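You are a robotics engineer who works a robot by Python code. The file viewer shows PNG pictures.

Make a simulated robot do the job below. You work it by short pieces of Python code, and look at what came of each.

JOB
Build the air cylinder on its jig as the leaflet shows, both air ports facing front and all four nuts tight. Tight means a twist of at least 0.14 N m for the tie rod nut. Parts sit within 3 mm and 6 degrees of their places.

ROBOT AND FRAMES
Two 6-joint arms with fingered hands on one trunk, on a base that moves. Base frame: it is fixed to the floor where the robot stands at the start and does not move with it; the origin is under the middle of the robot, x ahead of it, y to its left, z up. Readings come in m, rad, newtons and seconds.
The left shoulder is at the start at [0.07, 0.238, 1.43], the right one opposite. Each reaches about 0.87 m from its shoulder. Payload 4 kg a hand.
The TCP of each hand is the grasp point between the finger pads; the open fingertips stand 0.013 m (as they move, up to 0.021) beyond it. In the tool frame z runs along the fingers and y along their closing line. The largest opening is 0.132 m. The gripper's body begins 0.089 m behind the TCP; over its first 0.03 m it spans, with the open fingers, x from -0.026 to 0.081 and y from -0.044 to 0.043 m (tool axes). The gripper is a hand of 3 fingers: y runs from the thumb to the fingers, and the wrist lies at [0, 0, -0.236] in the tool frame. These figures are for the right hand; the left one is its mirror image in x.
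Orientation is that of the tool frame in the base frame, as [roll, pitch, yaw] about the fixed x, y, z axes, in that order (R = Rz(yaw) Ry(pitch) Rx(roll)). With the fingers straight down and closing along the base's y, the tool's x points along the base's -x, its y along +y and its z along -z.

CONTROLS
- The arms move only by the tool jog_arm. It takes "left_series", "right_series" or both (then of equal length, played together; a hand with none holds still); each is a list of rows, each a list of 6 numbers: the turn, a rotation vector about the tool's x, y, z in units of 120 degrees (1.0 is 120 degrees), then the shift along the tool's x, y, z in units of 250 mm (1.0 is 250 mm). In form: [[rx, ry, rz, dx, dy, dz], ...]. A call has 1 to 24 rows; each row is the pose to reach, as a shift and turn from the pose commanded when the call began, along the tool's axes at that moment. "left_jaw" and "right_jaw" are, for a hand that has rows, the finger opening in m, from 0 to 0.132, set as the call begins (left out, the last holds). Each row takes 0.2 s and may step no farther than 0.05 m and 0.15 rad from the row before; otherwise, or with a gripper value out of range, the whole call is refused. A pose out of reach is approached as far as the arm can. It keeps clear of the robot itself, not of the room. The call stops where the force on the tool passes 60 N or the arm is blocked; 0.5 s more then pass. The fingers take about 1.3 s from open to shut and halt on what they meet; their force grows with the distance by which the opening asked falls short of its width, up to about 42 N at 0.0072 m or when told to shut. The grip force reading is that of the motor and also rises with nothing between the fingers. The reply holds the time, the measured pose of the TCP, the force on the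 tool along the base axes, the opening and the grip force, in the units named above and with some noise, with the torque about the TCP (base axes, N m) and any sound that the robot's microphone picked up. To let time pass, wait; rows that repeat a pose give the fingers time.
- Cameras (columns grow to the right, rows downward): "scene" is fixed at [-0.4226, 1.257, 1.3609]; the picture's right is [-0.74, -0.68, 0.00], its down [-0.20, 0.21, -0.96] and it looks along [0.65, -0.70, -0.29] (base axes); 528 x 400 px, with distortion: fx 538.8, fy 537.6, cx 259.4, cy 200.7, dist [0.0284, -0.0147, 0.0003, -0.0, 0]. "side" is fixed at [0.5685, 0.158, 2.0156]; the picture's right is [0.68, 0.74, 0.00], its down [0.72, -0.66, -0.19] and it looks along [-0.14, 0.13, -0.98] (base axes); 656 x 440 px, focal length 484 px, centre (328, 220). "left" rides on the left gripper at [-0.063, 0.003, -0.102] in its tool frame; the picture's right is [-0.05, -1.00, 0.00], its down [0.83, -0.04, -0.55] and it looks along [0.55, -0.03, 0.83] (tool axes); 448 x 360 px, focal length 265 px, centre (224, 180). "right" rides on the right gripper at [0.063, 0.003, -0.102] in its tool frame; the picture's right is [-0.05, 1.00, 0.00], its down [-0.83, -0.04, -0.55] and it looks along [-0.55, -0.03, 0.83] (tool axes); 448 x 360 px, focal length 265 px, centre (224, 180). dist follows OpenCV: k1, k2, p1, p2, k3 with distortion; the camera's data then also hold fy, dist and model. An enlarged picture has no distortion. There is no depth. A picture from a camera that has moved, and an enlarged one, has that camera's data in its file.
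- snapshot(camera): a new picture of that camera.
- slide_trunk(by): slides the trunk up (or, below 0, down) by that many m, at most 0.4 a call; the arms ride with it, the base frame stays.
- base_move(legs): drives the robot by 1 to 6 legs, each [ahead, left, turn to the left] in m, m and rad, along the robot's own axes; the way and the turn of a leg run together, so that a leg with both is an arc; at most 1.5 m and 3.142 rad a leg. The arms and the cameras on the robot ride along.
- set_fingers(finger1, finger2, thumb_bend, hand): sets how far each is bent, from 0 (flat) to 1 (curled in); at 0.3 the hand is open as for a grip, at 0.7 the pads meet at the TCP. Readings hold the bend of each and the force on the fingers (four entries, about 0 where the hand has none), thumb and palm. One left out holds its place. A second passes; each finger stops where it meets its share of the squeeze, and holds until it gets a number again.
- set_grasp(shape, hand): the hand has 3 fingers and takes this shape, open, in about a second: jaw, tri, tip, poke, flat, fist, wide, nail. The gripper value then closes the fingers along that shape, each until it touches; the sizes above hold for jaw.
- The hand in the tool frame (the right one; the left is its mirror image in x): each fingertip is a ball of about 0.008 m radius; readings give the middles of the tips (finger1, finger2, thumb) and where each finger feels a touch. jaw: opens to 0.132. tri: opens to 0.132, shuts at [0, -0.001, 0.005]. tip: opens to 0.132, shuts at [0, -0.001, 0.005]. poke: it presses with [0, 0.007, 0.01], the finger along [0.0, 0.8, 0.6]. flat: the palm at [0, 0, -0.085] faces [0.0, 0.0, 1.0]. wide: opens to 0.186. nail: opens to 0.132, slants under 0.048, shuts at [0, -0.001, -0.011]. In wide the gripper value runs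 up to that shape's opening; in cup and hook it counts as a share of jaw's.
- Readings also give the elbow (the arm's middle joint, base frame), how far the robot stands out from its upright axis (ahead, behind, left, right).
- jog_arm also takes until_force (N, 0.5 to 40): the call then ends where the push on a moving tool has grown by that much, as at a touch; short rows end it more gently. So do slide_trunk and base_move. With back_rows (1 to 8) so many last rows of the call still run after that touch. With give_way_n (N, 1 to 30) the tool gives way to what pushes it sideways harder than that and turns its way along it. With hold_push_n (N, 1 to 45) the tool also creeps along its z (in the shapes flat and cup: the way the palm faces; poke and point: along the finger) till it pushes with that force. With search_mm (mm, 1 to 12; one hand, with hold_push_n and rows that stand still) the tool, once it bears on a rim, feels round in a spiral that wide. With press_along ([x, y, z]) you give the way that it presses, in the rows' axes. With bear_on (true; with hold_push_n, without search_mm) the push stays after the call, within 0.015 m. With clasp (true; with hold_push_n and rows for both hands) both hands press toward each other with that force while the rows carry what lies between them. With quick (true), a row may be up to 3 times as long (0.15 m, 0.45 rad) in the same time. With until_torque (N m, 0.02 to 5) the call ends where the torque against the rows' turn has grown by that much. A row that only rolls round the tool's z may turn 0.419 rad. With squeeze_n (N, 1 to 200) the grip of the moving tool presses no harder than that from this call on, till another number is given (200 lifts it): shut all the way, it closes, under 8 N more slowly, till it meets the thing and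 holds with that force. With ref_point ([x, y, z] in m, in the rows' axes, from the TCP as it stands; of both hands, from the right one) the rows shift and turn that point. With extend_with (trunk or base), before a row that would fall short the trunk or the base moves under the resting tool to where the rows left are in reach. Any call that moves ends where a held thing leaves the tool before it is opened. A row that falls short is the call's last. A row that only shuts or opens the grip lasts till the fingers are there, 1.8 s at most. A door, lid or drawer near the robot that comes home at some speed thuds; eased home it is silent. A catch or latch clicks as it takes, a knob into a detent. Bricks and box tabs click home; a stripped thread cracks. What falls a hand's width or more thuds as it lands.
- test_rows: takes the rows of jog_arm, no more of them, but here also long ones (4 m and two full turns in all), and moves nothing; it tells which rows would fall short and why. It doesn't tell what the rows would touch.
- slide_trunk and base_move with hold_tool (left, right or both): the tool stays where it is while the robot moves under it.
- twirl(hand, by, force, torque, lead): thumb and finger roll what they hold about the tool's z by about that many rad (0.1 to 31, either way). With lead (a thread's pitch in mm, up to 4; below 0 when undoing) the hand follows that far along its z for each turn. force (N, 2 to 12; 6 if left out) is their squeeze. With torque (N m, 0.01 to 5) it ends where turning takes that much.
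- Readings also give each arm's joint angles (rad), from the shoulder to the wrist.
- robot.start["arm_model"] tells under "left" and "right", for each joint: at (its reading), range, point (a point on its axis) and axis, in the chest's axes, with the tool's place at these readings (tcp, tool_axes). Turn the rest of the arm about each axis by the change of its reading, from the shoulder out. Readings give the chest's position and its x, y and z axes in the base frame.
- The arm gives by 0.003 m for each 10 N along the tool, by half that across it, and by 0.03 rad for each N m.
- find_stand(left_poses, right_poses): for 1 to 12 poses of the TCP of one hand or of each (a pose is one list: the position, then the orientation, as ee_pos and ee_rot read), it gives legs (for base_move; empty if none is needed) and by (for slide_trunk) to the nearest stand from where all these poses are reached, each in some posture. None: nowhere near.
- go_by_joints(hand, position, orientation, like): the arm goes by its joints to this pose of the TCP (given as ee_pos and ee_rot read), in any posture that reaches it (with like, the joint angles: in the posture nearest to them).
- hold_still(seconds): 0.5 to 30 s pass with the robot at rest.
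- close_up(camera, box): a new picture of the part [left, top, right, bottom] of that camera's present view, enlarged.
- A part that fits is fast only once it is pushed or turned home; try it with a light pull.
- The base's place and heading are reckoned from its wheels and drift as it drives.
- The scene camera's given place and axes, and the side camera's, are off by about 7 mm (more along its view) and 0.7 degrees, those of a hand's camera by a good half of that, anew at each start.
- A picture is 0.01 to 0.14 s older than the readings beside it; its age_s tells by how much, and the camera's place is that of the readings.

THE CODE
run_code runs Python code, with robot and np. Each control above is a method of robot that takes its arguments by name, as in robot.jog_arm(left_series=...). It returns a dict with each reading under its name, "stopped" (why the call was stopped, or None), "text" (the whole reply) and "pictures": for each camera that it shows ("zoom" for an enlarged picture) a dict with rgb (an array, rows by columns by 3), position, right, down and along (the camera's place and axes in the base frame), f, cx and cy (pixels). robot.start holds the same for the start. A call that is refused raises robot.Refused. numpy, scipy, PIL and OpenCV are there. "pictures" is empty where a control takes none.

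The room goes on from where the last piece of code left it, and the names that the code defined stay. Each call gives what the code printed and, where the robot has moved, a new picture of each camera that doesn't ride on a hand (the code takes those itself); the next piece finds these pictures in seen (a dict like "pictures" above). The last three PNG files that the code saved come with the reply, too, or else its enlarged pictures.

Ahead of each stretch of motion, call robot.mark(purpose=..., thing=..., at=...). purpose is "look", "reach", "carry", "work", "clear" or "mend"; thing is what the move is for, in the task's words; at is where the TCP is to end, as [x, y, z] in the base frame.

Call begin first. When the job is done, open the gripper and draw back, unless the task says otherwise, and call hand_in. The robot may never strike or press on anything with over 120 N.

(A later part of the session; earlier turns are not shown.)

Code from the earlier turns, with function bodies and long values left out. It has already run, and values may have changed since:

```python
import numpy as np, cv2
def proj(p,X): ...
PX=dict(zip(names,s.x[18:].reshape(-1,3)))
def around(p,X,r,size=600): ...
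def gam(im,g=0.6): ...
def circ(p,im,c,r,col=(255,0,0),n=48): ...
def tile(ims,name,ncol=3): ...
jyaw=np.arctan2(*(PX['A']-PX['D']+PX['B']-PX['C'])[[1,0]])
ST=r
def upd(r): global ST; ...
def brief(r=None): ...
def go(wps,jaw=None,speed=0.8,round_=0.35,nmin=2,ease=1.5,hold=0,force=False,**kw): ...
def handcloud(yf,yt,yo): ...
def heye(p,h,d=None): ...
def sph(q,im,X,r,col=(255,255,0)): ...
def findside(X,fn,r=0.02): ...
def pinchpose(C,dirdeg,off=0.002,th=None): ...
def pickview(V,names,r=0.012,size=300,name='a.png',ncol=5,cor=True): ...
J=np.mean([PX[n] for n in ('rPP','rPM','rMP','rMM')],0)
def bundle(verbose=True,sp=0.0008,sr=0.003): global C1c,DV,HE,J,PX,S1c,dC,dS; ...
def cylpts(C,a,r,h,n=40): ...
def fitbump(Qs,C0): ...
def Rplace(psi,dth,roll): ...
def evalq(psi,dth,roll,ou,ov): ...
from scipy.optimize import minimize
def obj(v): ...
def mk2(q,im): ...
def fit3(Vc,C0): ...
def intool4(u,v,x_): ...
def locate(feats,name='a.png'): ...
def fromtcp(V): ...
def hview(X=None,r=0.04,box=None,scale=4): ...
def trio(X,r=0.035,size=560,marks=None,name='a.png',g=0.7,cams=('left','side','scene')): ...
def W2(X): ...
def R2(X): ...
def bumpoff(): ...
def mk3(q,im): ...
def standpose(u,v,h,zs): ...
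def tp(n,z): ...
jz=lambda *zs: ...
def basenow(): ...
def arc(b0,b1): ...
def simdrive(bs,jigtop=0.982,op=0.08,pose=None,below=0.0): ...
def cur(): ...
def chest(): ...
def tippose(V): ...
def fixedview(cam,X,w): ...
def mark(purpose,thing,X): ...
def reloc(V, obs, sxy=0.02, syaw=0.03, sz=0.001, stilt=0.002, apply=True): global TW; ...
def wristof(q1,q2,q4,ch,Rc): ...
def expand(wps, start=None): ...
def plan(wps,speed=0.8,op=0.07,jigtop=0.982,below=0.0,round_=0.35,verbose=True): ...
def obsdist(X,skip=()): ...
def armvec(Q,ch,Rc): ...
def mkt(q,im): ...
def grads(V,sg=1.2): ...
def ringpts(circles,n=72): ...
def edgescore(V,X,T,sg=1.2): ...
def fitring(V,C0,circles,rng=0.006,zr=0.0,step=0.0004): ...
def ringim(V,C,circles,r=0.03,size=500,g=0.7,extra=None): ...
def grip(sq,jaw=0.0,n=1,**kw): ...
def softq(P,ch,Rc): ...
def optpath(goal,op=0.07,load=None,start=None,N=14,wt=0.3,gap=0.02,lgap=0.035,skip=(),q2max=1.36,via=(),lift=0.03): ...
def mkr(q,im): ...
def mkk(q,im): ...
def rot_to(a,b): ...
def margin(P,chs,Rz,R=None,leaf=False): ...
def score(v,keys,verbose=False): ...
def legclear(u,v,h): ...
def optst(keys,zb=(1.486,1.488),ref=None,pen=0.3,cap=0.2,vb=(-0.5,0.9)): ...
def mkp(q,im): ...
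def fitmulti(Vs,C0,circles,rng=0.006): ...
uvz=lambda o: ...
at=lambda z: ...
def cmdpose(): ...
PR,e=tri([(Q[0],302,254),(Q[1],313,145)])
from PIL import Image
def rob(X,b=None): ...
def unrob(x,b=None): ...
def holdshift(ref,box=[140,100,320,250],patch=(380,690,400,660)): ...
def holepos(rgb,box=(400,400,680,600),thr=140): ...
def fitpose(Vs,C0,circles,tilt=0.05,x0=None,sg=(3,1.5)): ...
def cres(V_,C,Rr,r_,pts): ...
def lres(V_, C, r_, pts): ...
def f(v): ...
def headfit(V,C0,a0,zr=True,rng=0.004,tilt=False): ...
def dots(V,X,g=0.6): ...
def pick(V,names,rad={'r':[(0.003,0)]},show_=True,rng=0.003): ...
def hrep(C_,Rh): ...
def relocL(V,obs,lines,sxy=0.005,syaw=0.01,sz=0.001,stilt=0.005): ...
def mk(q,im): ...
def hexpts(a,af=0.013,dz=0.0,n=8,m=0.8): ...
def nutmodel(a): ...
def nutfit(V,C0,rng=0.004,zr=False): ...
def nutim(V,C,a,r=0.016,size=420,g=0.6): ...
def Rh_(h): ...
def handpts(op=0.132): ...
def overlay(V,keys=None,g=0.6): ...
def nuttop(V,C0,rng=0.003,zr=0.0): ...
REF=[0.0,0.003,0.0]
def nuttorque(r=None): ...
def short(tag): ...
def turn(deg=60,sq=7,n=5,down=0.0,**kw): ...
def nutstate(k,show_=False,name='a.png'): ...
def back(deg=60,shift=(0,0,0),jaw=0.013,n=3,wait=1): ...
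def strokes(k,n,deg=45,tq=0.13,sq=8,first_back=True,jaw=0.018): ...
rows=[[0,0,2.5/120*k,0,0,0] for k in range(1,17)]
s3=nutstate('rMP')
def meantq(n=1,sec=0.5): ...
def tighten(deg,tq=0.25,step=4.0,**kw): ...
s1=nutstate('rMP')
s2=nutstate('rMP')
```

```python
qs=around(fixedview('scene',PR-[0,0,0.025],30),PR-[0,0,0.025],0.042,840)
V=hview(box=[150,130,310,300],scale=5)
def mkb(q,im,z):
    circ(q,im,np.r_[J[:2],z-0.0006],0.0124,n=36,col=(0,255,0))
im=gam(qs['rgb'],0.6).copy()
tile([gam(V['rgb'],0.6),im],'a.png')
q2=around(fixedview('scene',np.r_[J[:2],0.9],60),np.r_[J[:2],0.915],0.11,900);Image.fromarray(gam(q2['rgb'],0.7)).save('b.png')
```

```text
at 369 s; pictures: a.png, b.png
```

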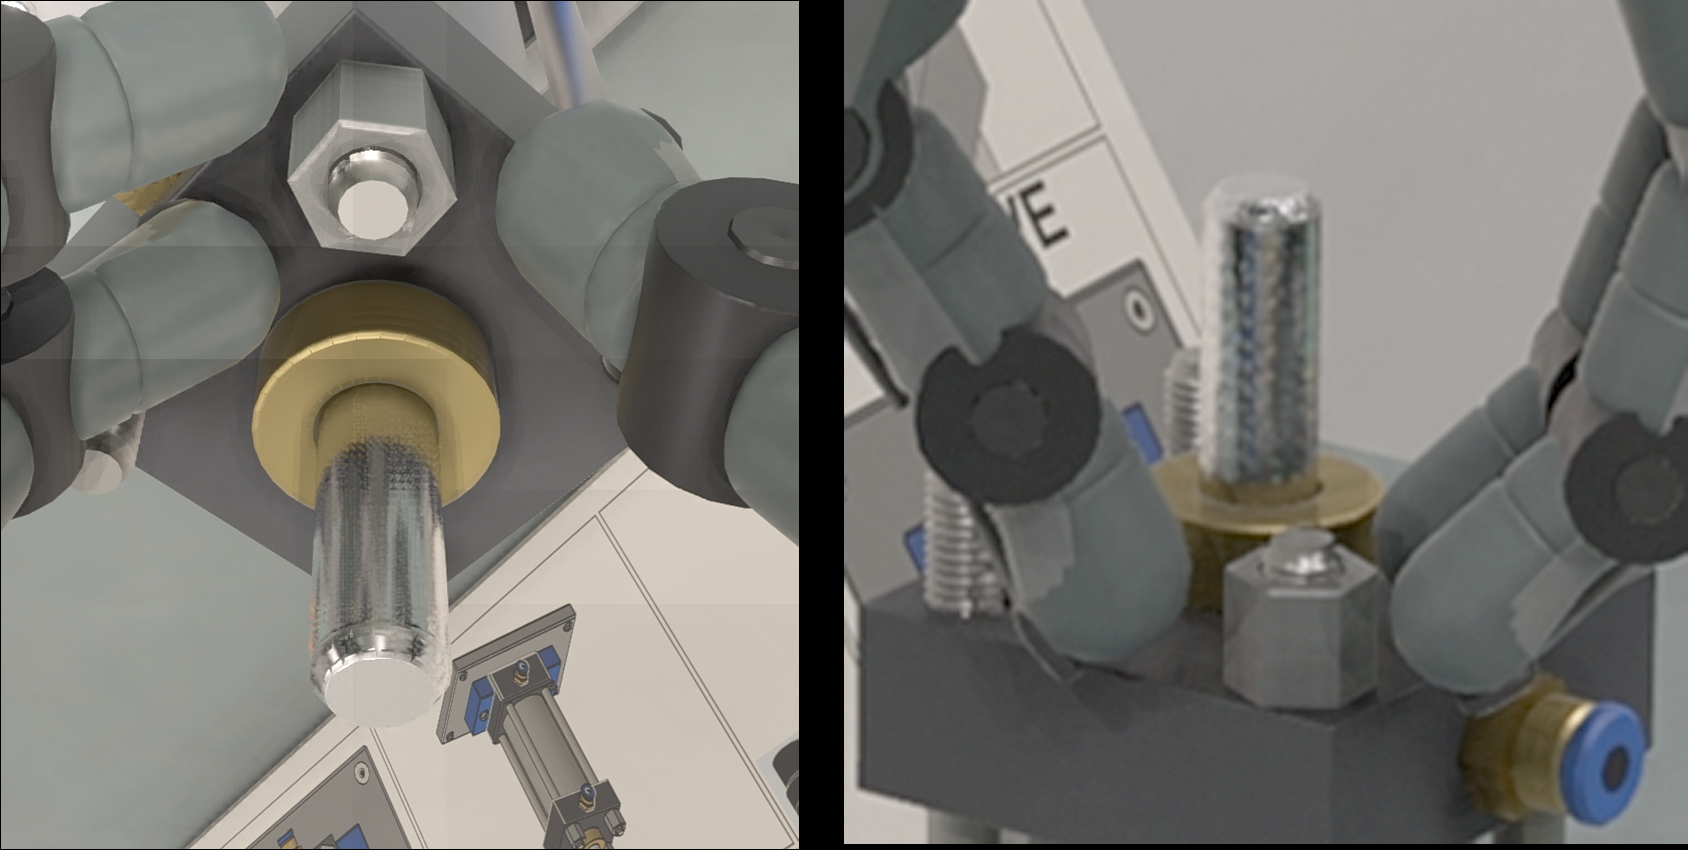

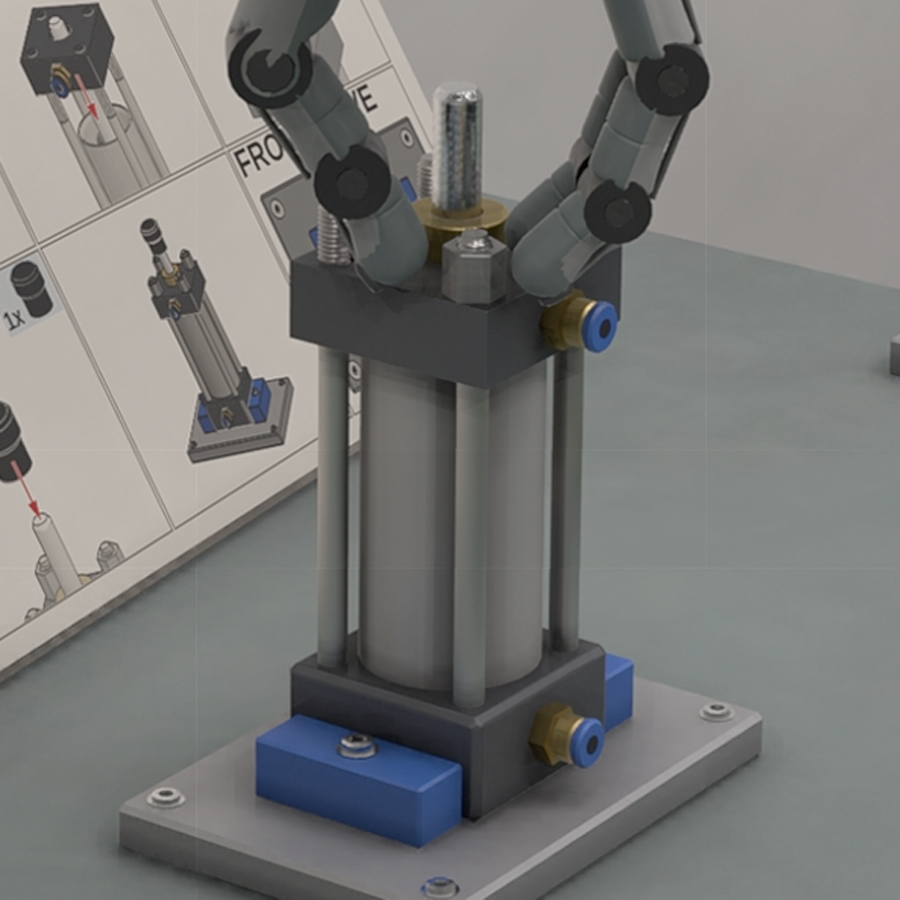

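```python
qs=around(fixedview('scene',np.r_[J[:2],0.965],30),np.r_[J[:2],0.965],0.048,1100)
im=gam(qs['rgb'],0.5).copy()
for k in ('cMP','cPP','cMM','bMP','bPP','bMM','rMP'):
    c=proj(qs,PX[k])+[-3,-2];cv2.circle(im,(int(c[0]),int(c[1])),3,(255,0,0),1)
Image.fromarray(im).save('a.png')
Vs=fixedview('side',np.r_[J[:2],0.965],20);q3=around(Vs,np.r_[J[:2],0.965],0.042,900);im=gam(q3['rgb'],0.5).copy()
for k in ('cMP','cPP','cMM','cPM','rPM','rPP','rMM'):
    c=proj(q3,PX[k]);cv2.circle(im,(int(c[0]),int(c[1])),3,(255,0,0),1)
Image.fromarray(im).save('b.png')
```

```text
at 369 s; pictures: a.png, b.png
```

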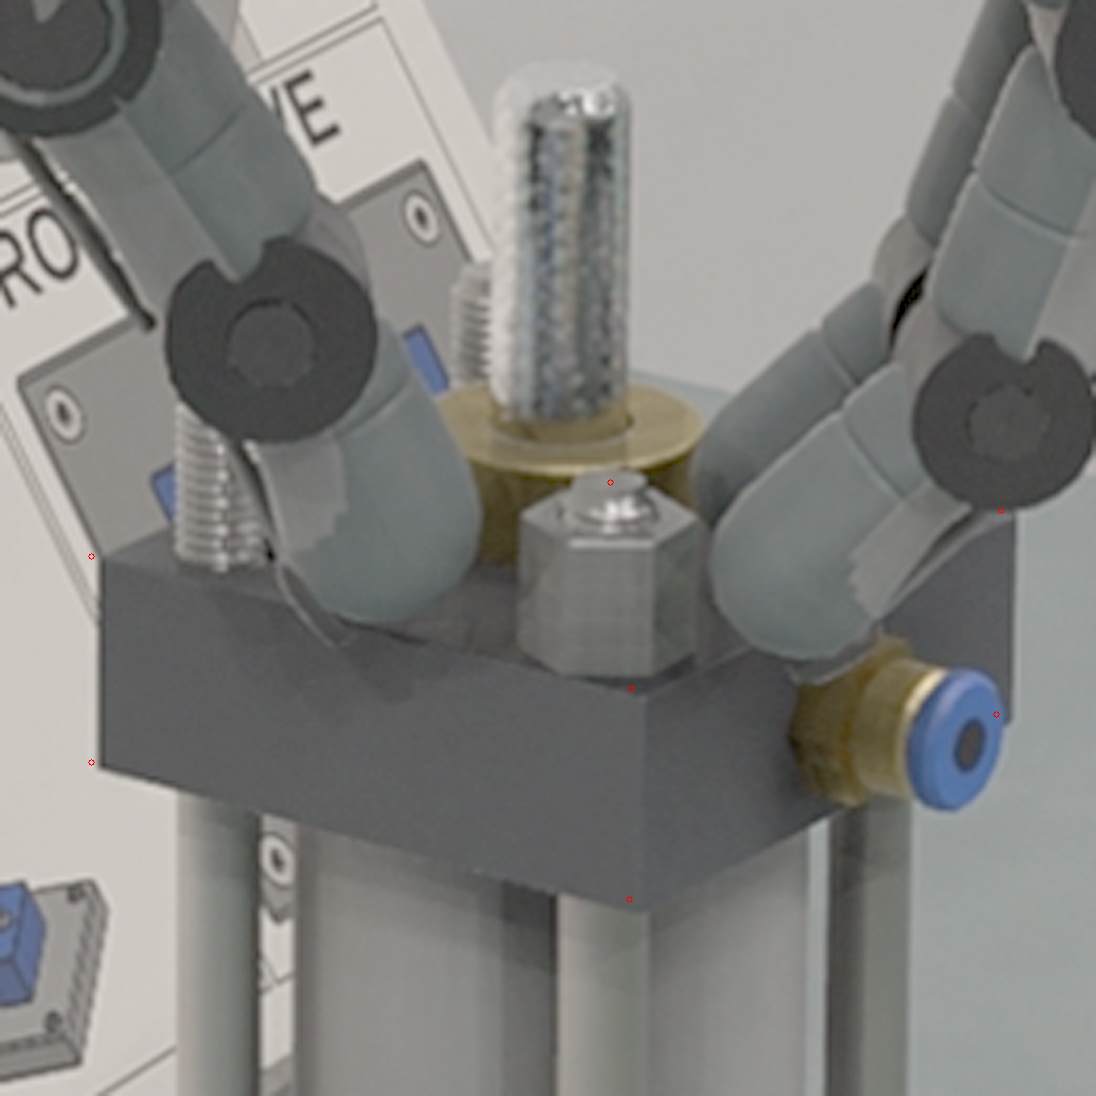

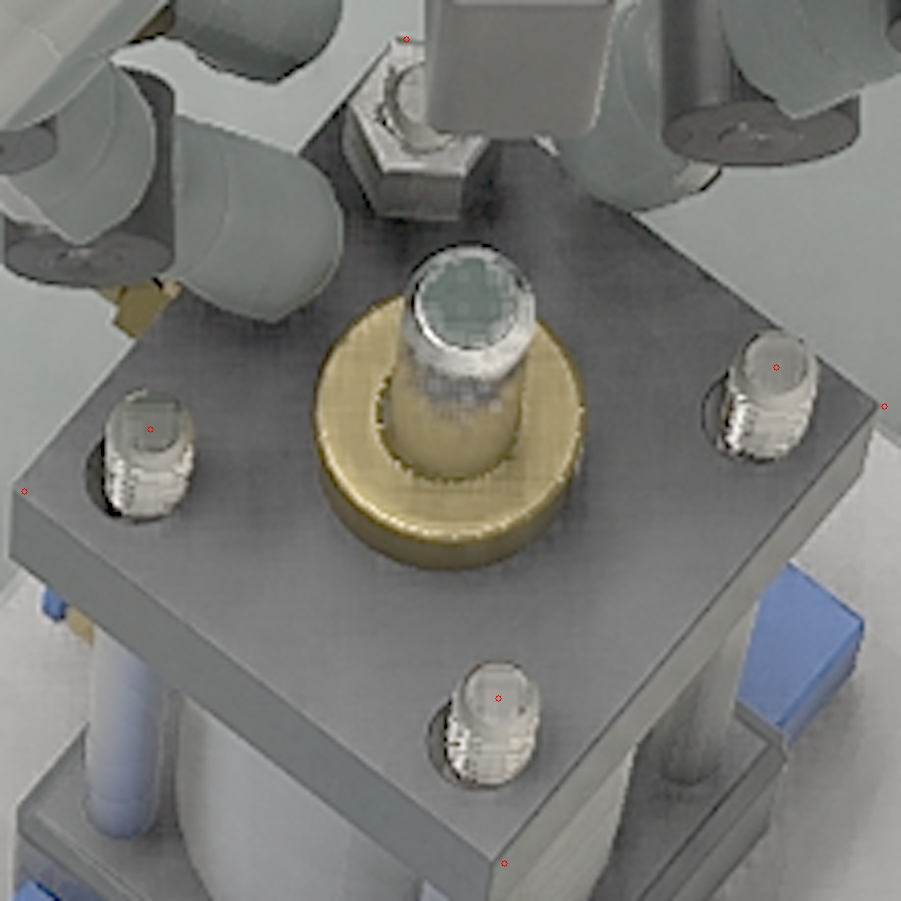

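```python
mark('mend','first nut (ease it off so the cap lies flat)',cur()[0])
rows=[[0,0,35/120*k/5,0,-0.001*k/5/0.25,0] for k in range(1,6)]
upd(robot.jog_arm(left_series=rows,ref_point=REF));short('fwd');s1=nutstate('rMP')
rows=[[0,0,0,0,0,0]]*2+[[0,0,-36/120*k/6,0,0,0] for k in range(1,7)]
upd(robot.jog_arm(left_series=rows,left_jaw=0.0,squeeze_n=24,ref_point=REF));short('undo');print(ST.get('left_touch'))
s2=nutstate('rMP');tile([s1['im'],s2['im']],'a.png')
```

```text
fwd t 370.1 pos [0.334, 0.4673, 0.9815] yaw -1.366 F [-0.1, 0.5, -0.2] Tz -0.028 open 0.0176 ff [0.0, 0.0, 0.0, 0.0, 0.1]  
  axis in tool mm [-0.3  3.   0.5] nut top-rod top -2.9 hex phase 0.2 abs 4.3 phi -41.4 scores 0.77 0.74
undo t 372.6 pos [0.3368, 0.4732, 0.9822] yaw -0.732 F [7.2, 6.8, 5.3] Tz -0.002 open 0.0 ff [0.1, 0.1, 0.1, 0.0, 24.8]  
[None, None, [-0.0013, 0.0006, 0.0056]]
  axis in tool mm [0.1 9.6 1. ] nut top-rod top -2.33 hex phase -28.3 abs 12.1 phi -5.1 scores 0.33 0.22
at 373 s; pictures: scene, side, a.png
```

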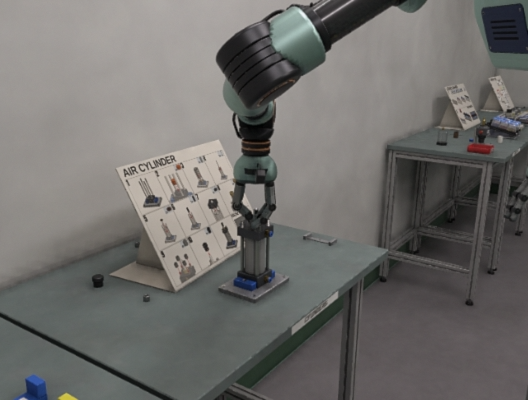

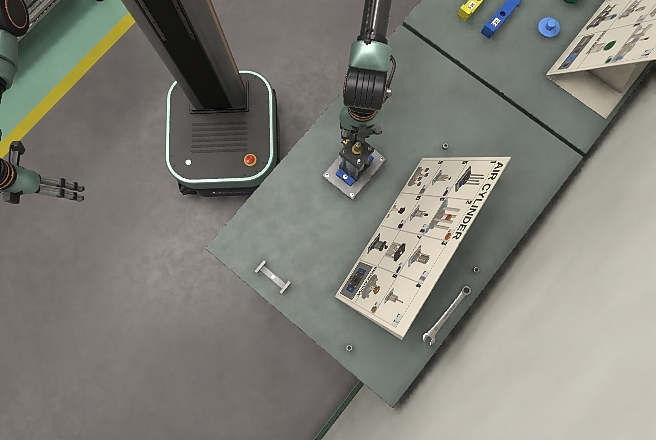

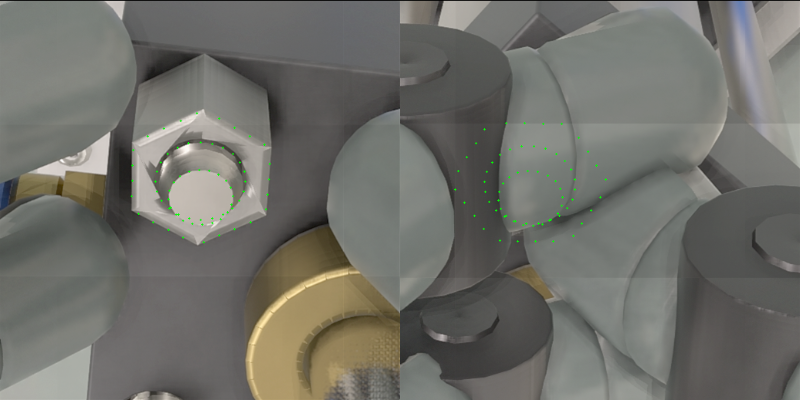

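```python
print(ST['left_fingertips'],ST['left_bend'])
P,R=cur()
mark('mend','first nut (free the fingers)',P+[0,0,0.012])
rows=[[0,0,0,0,0,-0.002*k/0.25] for k in range(1,7)]+[[0,0,0,0,0,-0.012/0.25]]*2
upd(robot.jog_arm(left_series=rows,left_jaw=0.02,squeeze_n=10));brief()
s1=nutstate('rMP')
qs=around(fixedview('scene',np.r_[J[:2],0.965],30),np.r_[J[:2],0.965],0.048,1100)
im=gam(qs['rgb'],0.5).copy()
for k in ('cMP','cPP','cMM','bMP','bPP','bMM','rMP'):
    c=proj(qs,PX[k])+[-3,-2];cv2.circle(im,(int(c[0]),int(c[1])),3,(255,0,0),1)
Image.fromarray(im).save('b.png');Image.fromarray(s1['im']).save('a.png')
```

```text
[[-0.011, -0.0004, 0.0018], [0.0125, -0.0056, -0.0008], [-0.0003, 0.0006, -0.0007]] [0.74, 0.76, 0.76]
t 374.3 stop None pos [0.334, 0.4709, 0.9938] rot [-3.136, 0.001, -0.733] F [0.0, -0.4, -0.2] T [0.0, -0.04, -0.02] open 0.0206 grip 0.1
   ff [0.1, 0.1, 0.0, 0.0, 0.1, 0.0] tips [[-0.0124, 0.0179, 0.0053], [0.0121, 0.0178, 0.0042], [0.0002, -0.0187, 0.0038]] q [-0.414, 1.082, 0.0, 1.815, 0.998, -1.283, -1.37] chest [-0.2321, 0.3219, 1.485]
   >> left joints allow a turn about the tool's z of: [1.571, -4.363]
  axis in tool mm [ 1.2  4.  12.8] nut top-rod top -2.99 hex phase -26.6 abs 13.8 phi -5.1 scores 0.97 0.72
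at 374 s; pictures: scene, side, b.png, a.png
```

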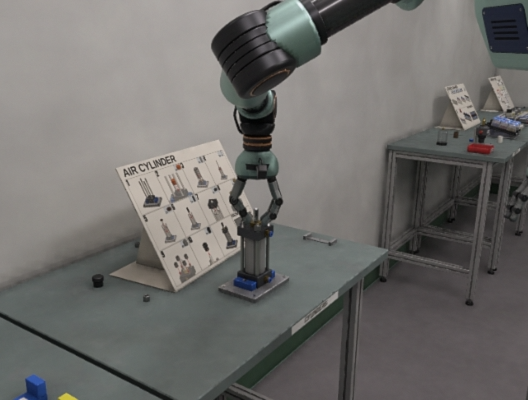

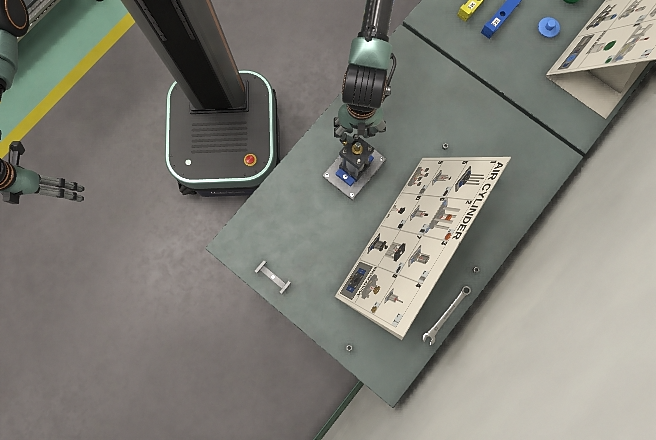

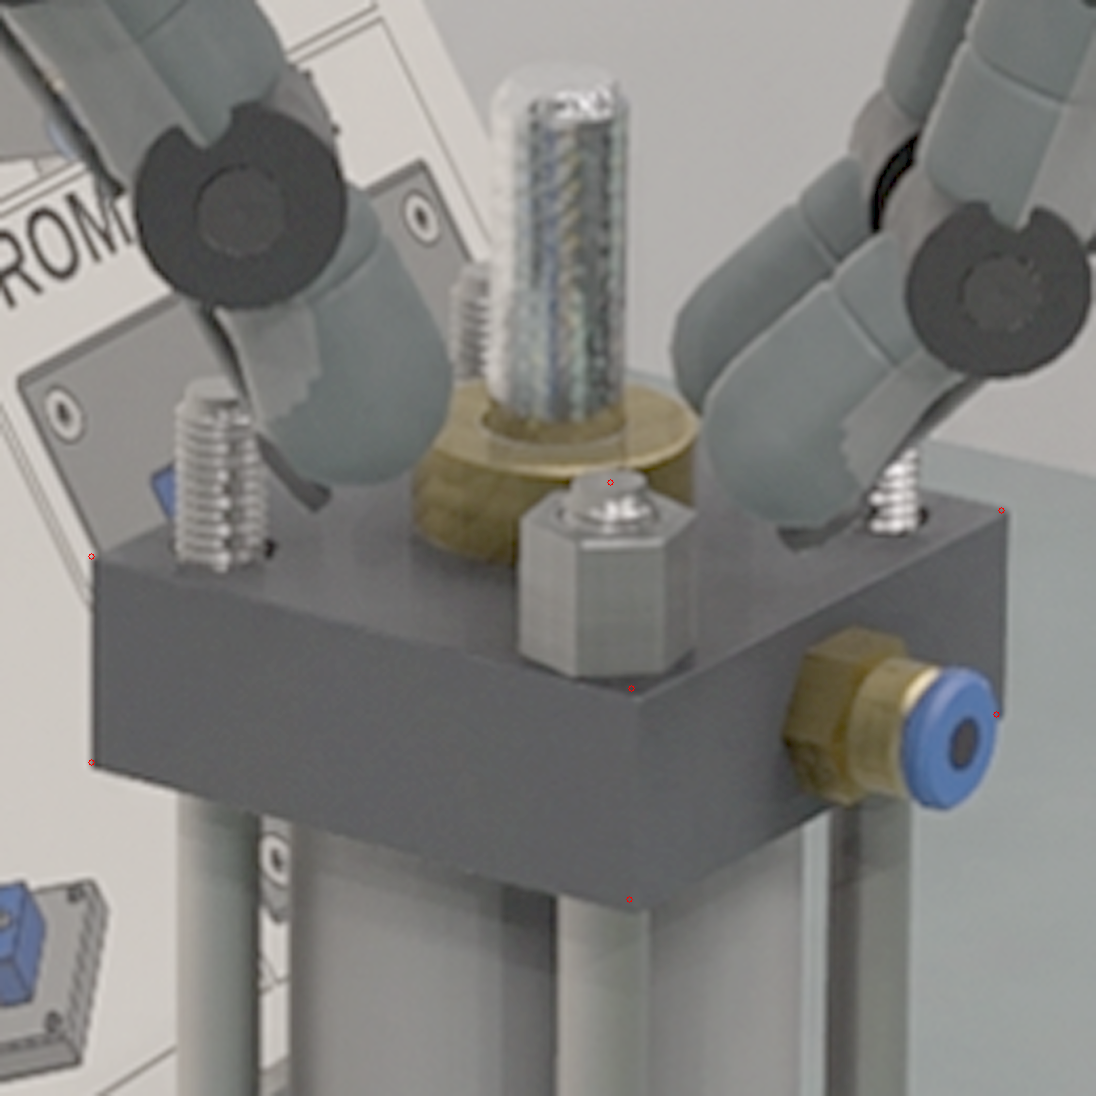

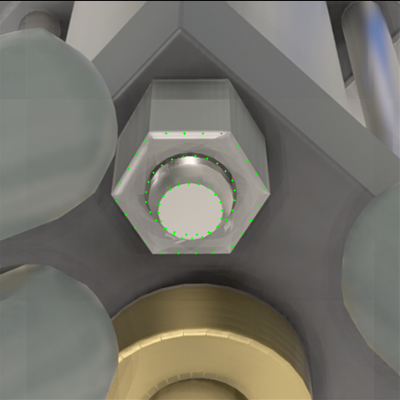

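```python
REF=[0.006,-0.0005,0.0]
def nutstate(k,show_=False,name='a.png',guess=None):
    P,R=cur();T0=np.r_[(P+R@(REF if guess is None else guess))[:2],0.981]
    V=hview(T0,0.019,scale=6)
    Ct,s1=fitring(V,T0,[(0.003,0)],rng=0.004,step=0.0003)
    def model(a,dz):
        X,T=hexpts(a,0.013,dz-0.0003);X2,T2=ringpts([(0.0043,dz)],48);return np.r_[X,X2],np.r_[T,T2]
    best=(-1,)
    for dz in np.arange(-0.0045,0.0021,0.0002):
        for a in np.radians(np.arange(0,60,3)):
            X,T=model(a,dz);sc=edgescore(V,Ct+X,T,1.5)
            if sc>best[0]: best=(sc,dz,a)
    def f(v):
        X,T=model(v[1]/10,v[0]/1000);return -edgescore(V,Ct+X+R@[0,v[2]/1000,0],T,1.3)
    v=np.array([best[1]*1000,best[2]*10,0]);o=minimize(f,v,method='Nelder-Mead',options=dict(xatol=0.01,fatol=1e-5,initial_simplex=v+np.r_[np.zeros((1,3)),np.eye(3)*0.2]));v=o.x
    h=np.arctan2(-R[1,0],-R[0,0]);od=PX[k]-J;phi=(np.degrees(h-np.arctan2(od[1],od[0]))+180)%360-180
    ph=(np.degrees(v[1]/10-h-np.pi/2)-27*np.sign(REF[0])+30)%60-30;x_=R.T@(Ct-P)
    print('  axis in tool mm',(x_*1000).round(1),'nut top-rod top',round(v[0],2),'hex phase',round(ph,1),'abs',round(np.degrees(v[1]/10-jyaw)%60,1),'phi',round(phi,1),'scores',round(s1,2),round(-o.fun,2))
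    im=dots(V,np.r_[Ct+model(v[1]/10,v[0]/1000)[0][::2]+R@[0,v[2]/1000,0],Ct+ringpts([(0.003,0)],20)[0]])
    if show_: Image.fromarray(im).save(name)
    return dict(x=x_,dz=v[0],ph=ph,phi=phi,C=Ct,a=np.degrees(v[1]/10-jyaw)%60,im=cv2.resize(im,(450,450)))
P,R=cur();Ax=P+R@s1['x']
Rg=Rh_(-225-54);Pg=np.r_[Ax[:2],0.9815]-Rg@REF
mark('mend','first nut (ease it off so the cap lies flat)',Pg)
r=go([(Pg+[0,0,0.008],Rg),(Pg+[0,0,0.004],Rg),(Pg,Rg)],jaw=0.019,speed=0.8,round_=0.05,ease=0,hold=2)
s1=nutstate('rMP',show_=True)
```

```text
t 376.4 stop None pos [0.3324, 0.4709, 0.9809] rot [3.138, 0.0, -1.595] F [-0.1, 0.4, -0.5] T [-0.01, 0.0, 0.0] open 0.0203 grip 0.1
   ff [0.1, 0.0, 0.0, 0.0, 0.0, 0.0] tips [[-0.0122, 0.0175, 0.0054], [0.0121, 0.0178, 0.0042], [0.0002, -0.0187, 0.0038]] q [-0.403, 1.038, 0.0, 1.785, 0.976, -1.281, -2.267] chest [-0.2323, 0.3217, 1.485]
   >> left joints allow a turn about the tool's z of: [0.698, -5.236]
  axis in tool mm [ 4.6  0.5 -0.1] nut top-rod top -2.76 hex phase -4.0 abs 13.9 phi -54.5 scores 0.75 0.7
at 376 s; pictures: scene, side, a.png
```

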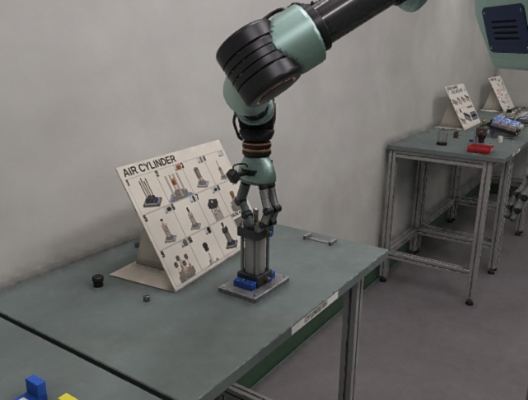

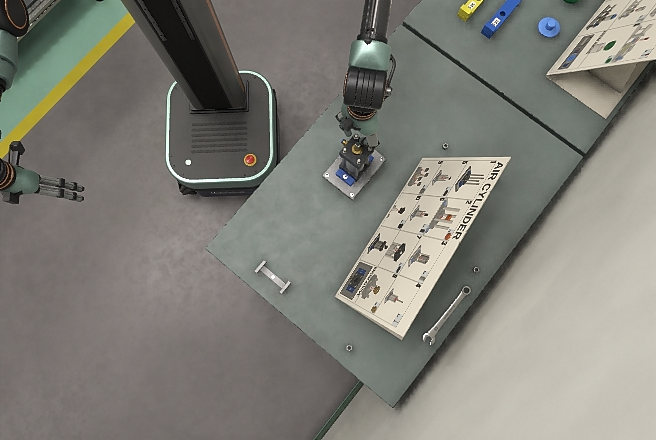

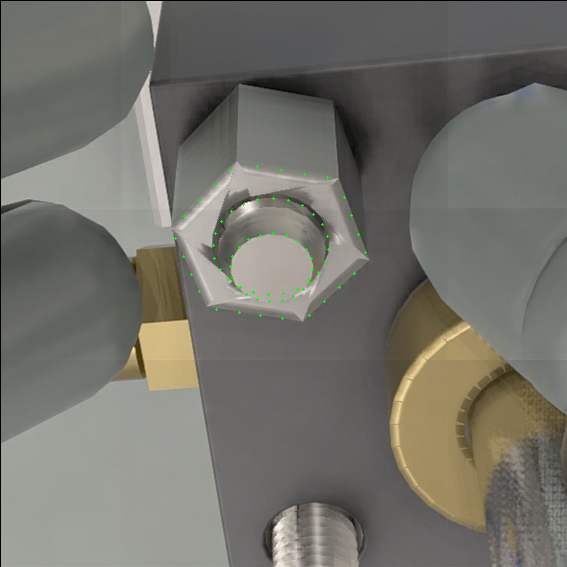

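```python
rows=[[0,0,0,-0.0012/0.25,0.0007/0.25,0]]*5
upd(robot.jog_arm(left_series=rows,left_jaw=0.0,squeeze_n=24));brief();print(ST.get('left_touch'),ST['left_bend'])
s2=nutstate('rMP',show_=True)
```

```text
t 377.9 stop None pos [0.3306, 0.4717, 0.9815] rot [3.138, -0.001, -1.594] F [0.4, -1.0, 1.0] T [0.04, -0.02, -0.01] open 0.005 grip 11.4
   ff [0.1, 6.8, 0.0, 0.0, 7.2, 0.0] tips [[-0.0119, 0.0002, 0.0028], [0.0118, 0.0108, 0.0066], [0.0002, -0.0123, 0.0031]] q [-0.41, 1.047, 0.0, 1.789, 0.981, -1.274, -2.26] chest [-0.2319, 0.3217, 1.485]
   >> left joints allow a turn about the tool's z of: [0.698, -5.236]
[None, [0.0087, 0.0052, 0.0057], [0.0028, -0.006, 0.0052]] [0.74, 0.68, 0.67]
  axis in tool mm [5.3 0.4 0.5] nut top-rod top -2.63 hex phase -1.1 abs 16.9 phi -54.5 scores 0.78 0.38
at 378 s; pictures: scene, side, a.png
```

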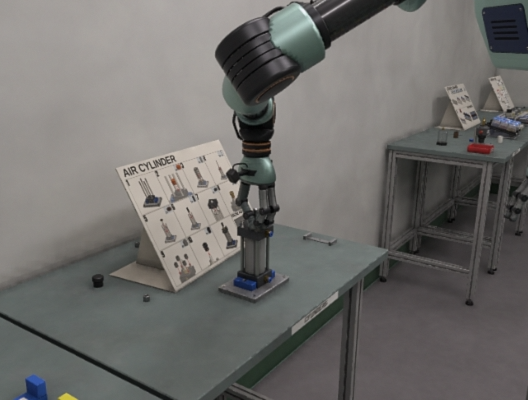

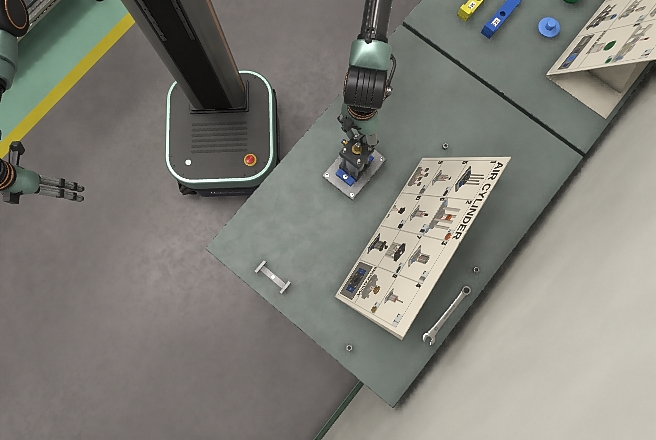

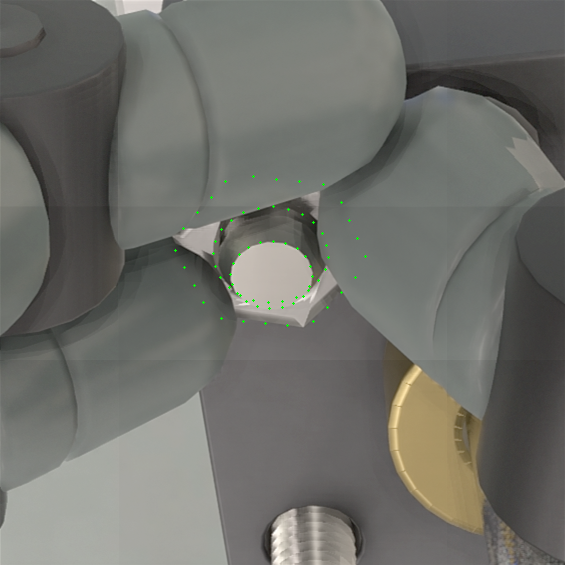

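```python
upd(robot.hold_still(seconds=0.8));brief();print(ST.get('left_touch'),ST['left_bend'])
if ST['left_finger forces'][1]>5 and np.abs(ST['left_force']).max()<12:
    rows=[[0,0,-30/120*k/5,0,0,0] for k in range(1,6)]
    upd(robot.jog_arm(left_series=rows,ref_point=REF));short('undo');print(ST.get('left_touch'),ST['left_fingertips'])
s2=nutstate('rMP',show_=True)
```

```text
t 378.7 stop None pos [0.3304, 0.4717, 0.9817] rot [3.138, -0.003, -1.594] F [0.6, 0.1, 0.8] T [-0.04, 0.0, -0.03] open 0.004 grip 15.5
   ff [0.1, 9.3, 0.1, 0.0, 10.7, 0.0] tips [[-0.0127, -0.0014, 0.0013], [0.0118, 0.0108, 0.0066], [0.0002, -0.0123, 0.0031]] q [-0.412, 1.049, 0.0, 1.789, 0.983, -1.274, -2.26] chest [-0.232, 0.3218, 1.485]
[None, [0.0092, 0.0048, 0.0057], [0.0017, -0.006, 0.0044]] [0.74, 0.69, 0.67]
undo t 380.2 pos [0.3276, 0.4696, 0.9857] yaw -1.068 F [-0.1, -1.2, 8.0] Tz -0.016 open 0.0029 ff [0.0, 14.4, 0.1, 0.1, 21.2]  
[None, [0.0071, 0.0039, 0.012], [0.0002, -0.0079, 0.0077]] [[-0.0122, -0.0038, 0.0008], [0.0116, 0.0066, 0.0041], [0.0007, -0.0085, 0.0021]]
  axis in tool mm [8.1 2.3 4.8] nut top-rod top 2.15 hex phase 26.5 abs 14.6 phi -24.3 scores 0.31 0.19
at 380 s; pictures: scene, side, a.png
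```

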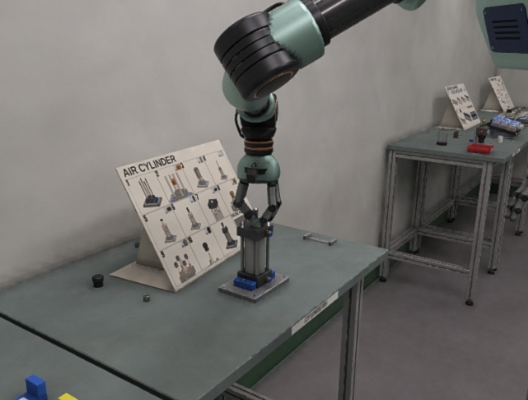

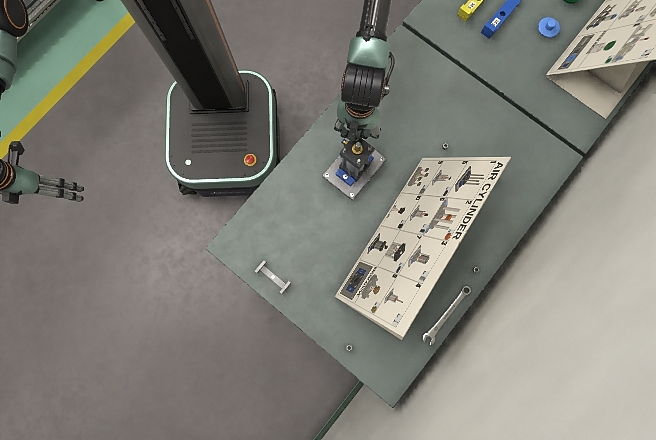

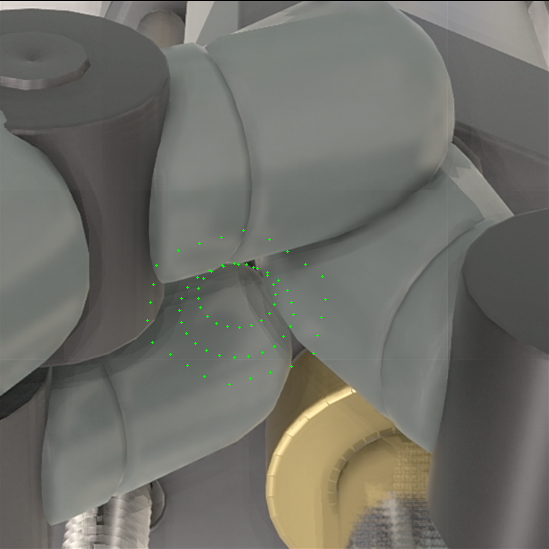

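```python
P,R=cur();Ax=s1['C'].copy();dJ=Ax-PX['rMP'];dJ[2]=0;print('local offset',dJ*1000)
mark('mend','brass bushing (press home again)',np.r_[J[:2],0.99])
Pu=np.r_[Ax[:2],0.995]-R@[0.003,0.002,0]
r=go([(np.r_[P[:2],0.994],R),(Pu,R)],jaw=0.02,squeeze_n=10,speed=0.08,ease=0,round_=0.05,hold=1)
s3=nutstate('rMP',guess=cur()[1].T@(Ax-cur()[0]))
V=hview(box=[130,80,310,280],scale=4.5)
Cb,sc=fitring(V,np.r_[J[:2],0.977]+dJ,[(0.0124,-0.0006)],rng=0.003);P,R=cur();print('bushing',(Cb-np.r_[J[:2],0.977])*1000,sc,'in tool',R.T@(Cb-P))
tile([s3['im'],ringim(V,Cb,[(0.0124,-0.0006)],r=0.03,size=450)],'a.png')
```

```text
local offset [0.07764427 0.25961475 0.        ]
t 381.2 stop None pos [0.3336, 0.4703, 0.991] rot [3.138, -0.003, -1.069] F [0.3, 1.0, 0.7] T [0.03, 0.05, 0.01] open 0.0202 grip 0.1
   ff [0.1, 0.0, 0.1, 0.1, 0.0, 0.0] tips [[-0.0116, 0.0176, 0.0055], [0.0122, 0.0177, 0.0051], [0.0003, -0.019, 0.0038]] q [-0.424, 1.093, 0.0, 1.806, 1.019, -1.26, -1.714] chest [-0.2317, 0.3209, 1.4863]
   >> left joints allow a turn about the tool's z of: [1.222, -4.712]
  axis in tool mm [ 2.9  3.7 10. ] nut top-rod top -2.83 hex phase -13.6 abs 34.5 phi -24.4 scores 0.83 0.79
bushing [ 0.29932361 -0.22700845  0.        ] 0.8074859256416445 in tool [ 0.02949165 -0.00841401  0.0140584 ]
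at 381 s; pictures: scene, side, a.png
```

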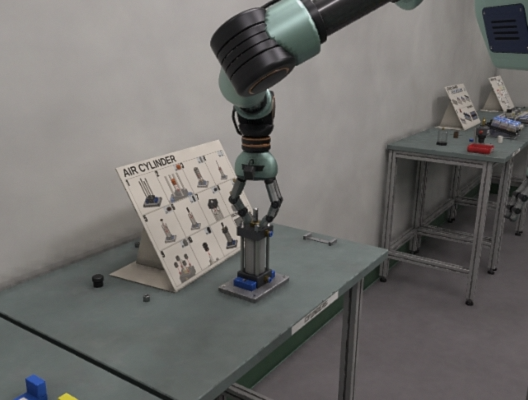

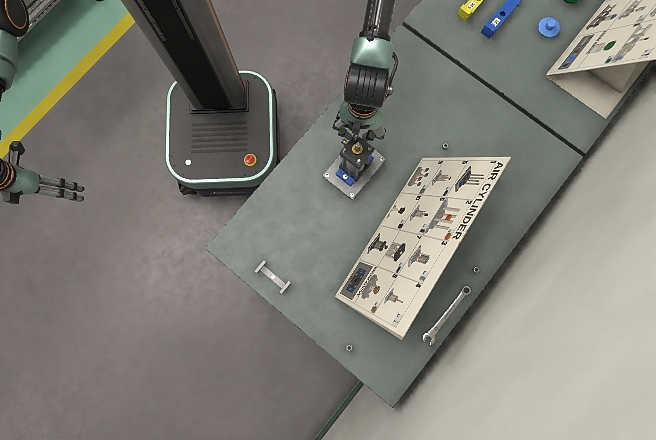

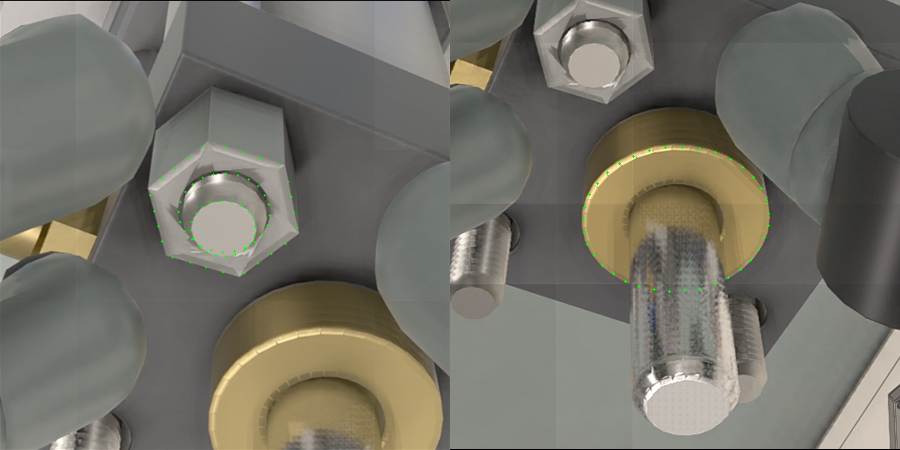

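```python
P,R=cur();Jc=Cb.copy()
def pose_at(X,h,inhand,z):
    Rg=Rh_(h);return (np.r_[X[:2],z]-Rg@np.r_[inhand,0],Rg)
w=[pose_at(Jc,-235,[0.028,-0.004],0.997),pose_at(Jc,-220,[0.018,-0.001],0.997),pose_at(Jc,-211,[0.006,-0.0005],0.996),pose_at(Jc,-211,[0.006,-0.0005],0.9925)]
r=go(w,speed=0.5,round_=0.15,ease=1,hold=1)
r=grip(10,jaw=0.0105)
V=hview(box=[130,80,310,260],scale=4.6);qs=around(fixedview('scene',PR-[0,0,0.025],30),PR-[0,0,0.025],0.042,840)
tile([gam(V['rgb'],0.6),gam(qs['rgb'],0.7)],'a.png')
```

```text
t 383.7 stop None pos [0.3474, 0.4518, 0.9916] rot [-3.135, 0.002, -0.407] F [0.5, 0.4, -0.9] T [-0.01, 0.02, 0.01] open 0.0203 grip 0.1
   ff [0.1, 0.0, 0.0, 0.0, 0.0, 0.0] tips [[-0.0116, 0.0176, 0.0055], [0.0122, 0.0177, 0.0051], [0.0003, -0.019, 0.0038]] q [-0.279, 0.956, 0.0, 1.763, 0.916, -1.407, -1.11] chest [-0.2317, 0.3208, 1.4863]
   >> left joints allow a turn about the tool's z of: [1.745, -4.014]
t 384.8 stop None pos [0.3484, 0.4526, 0.9918] rot [-3.135, 0.002, -0.408] F [-0.6, 0.3, 0.3] T [0.0, -0.03, 0.02] open 0.0128 grip 1.4
   ff [0.0, 0.0, 0.0, 0.0, 0.1, 0.1] tips [[-0.0112, 0.0127, 0.0036], [0.012, 0.0133, 0.004], [-0.0002, -0.0129, 0.0029]] q [-0.281, 0.958, 0.0, 1.763, 0.916, -1.407, -1.11] chest [-0.2316, 0.3212, 1.4863]
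   >> left joints allow a turn about the tool's z of: [1.745, -4.014]
at 385 s; pictures: scene, side, a.png
```

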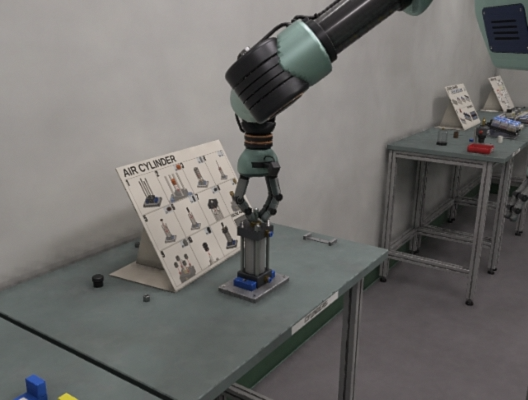

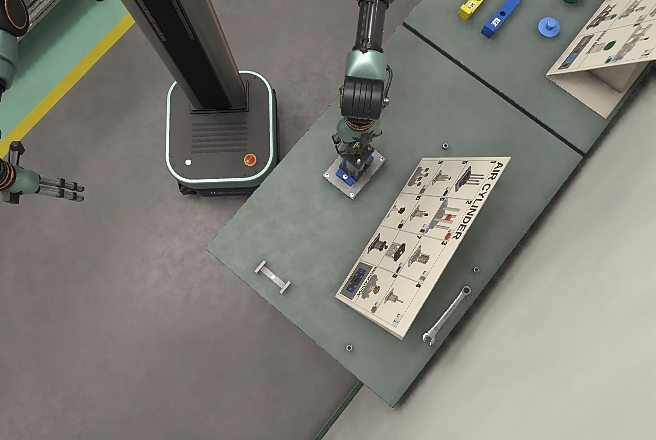

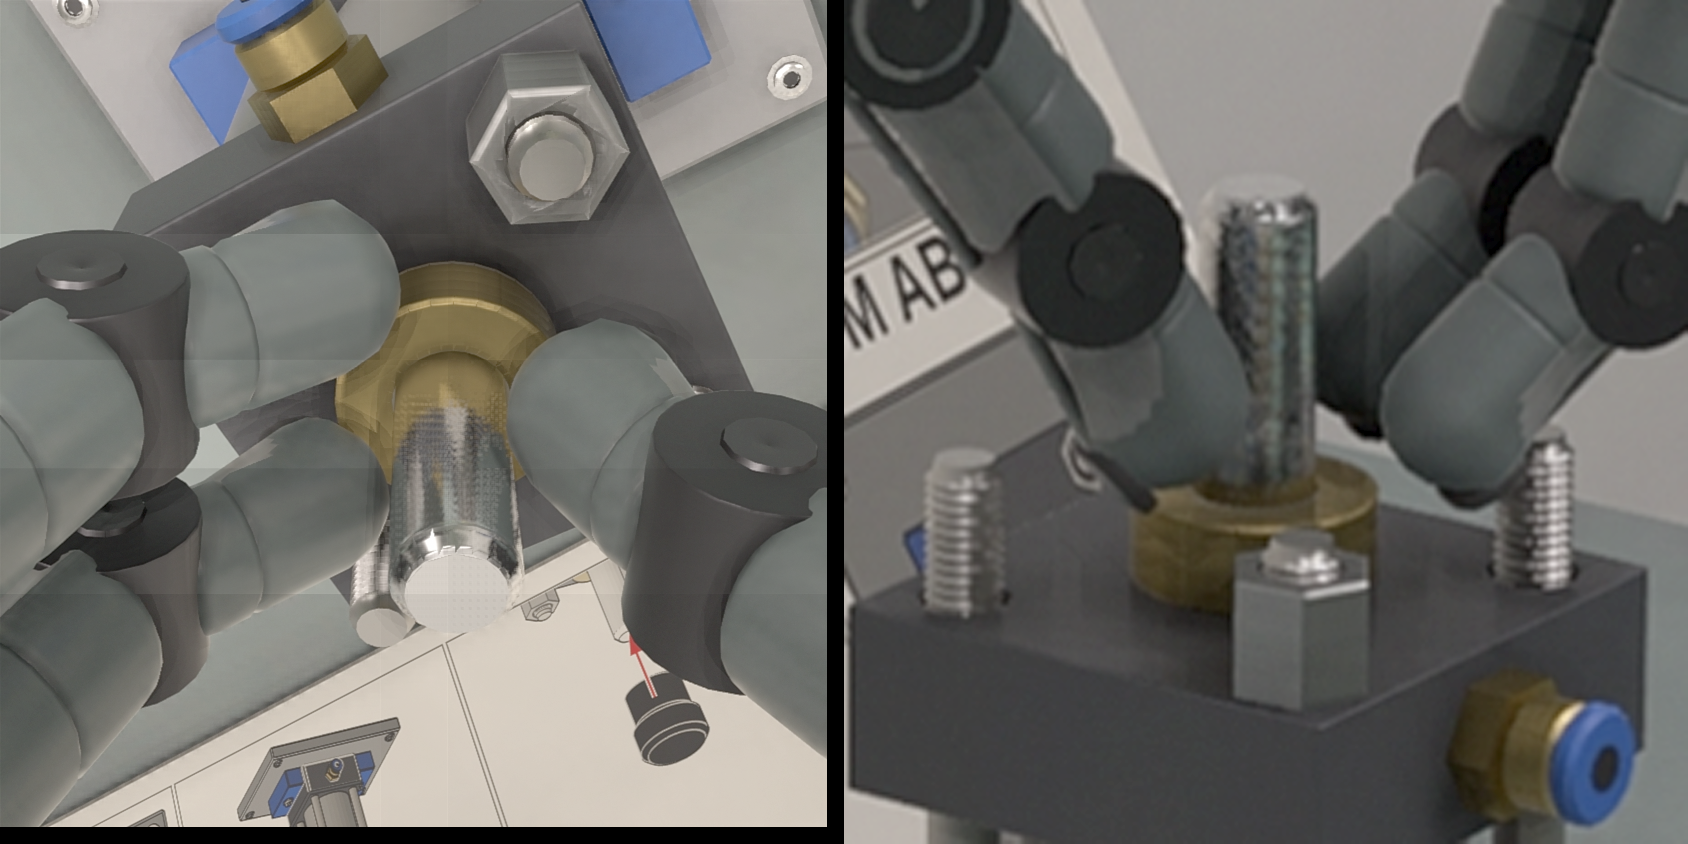

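```python
P,R=cur();mark('mend','brass bushing (press home again)',P-[0,0,0.006])
r=go([(P-[0,0,0.02],R)],speed=0.03,ease=0,until_force=20);print(ST.get('left_touch'),ST['left_bend'])
V=hview(box=[130,80,310,260],scale=4.6);qs=around(fixedview('scene',PR-[0,0,0.025],30),PR-[0,0,0.025],0.042,840)
tile([gam(V['rgb'],0.6),gam(qs['rgb'],0.7)],'a.png')
```

```text
t 388.1 stop stopped in row 11 (left hand): the force on the tool changed by as much as was asked; the commanded pose now lies on the row's line, as far along as the tool got pos [0.3483, 0.4509, 0.9888] rot [-3.139, -0.012, -0.414] F [0.2, 1.4, 8.4] T [-0.1, -0.05, 0.03] open 0.011 grip 0.0
   ff [0.0, 8.7, 0.0, 0.0, 0.2, 0.1] tips [[-0.0126, 0.0126, 0.0053], [0.0118, 0.0123, 0.0055], [-0.0002, -0.0143, 0.0035]] q [-0.279, 0.946, 0.0, 1.752, 0.906, -1.389, -1.127] chest [-0.2334, 0.3222, 1.4857]
   >> left joints allow a turn about the tool's z of: [1.745, -4.014] | heard: snap | stopped in row 11 (left hand): the force on the tool changed by as much as was asked; the commanded pose now lies on the row's line, as far along as the tool got
[None, [0.009, 0.0111, 0.0136], None] [0.67, 0.67, 0.66]
at 388 s; pictures: scene, side, a.png
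```

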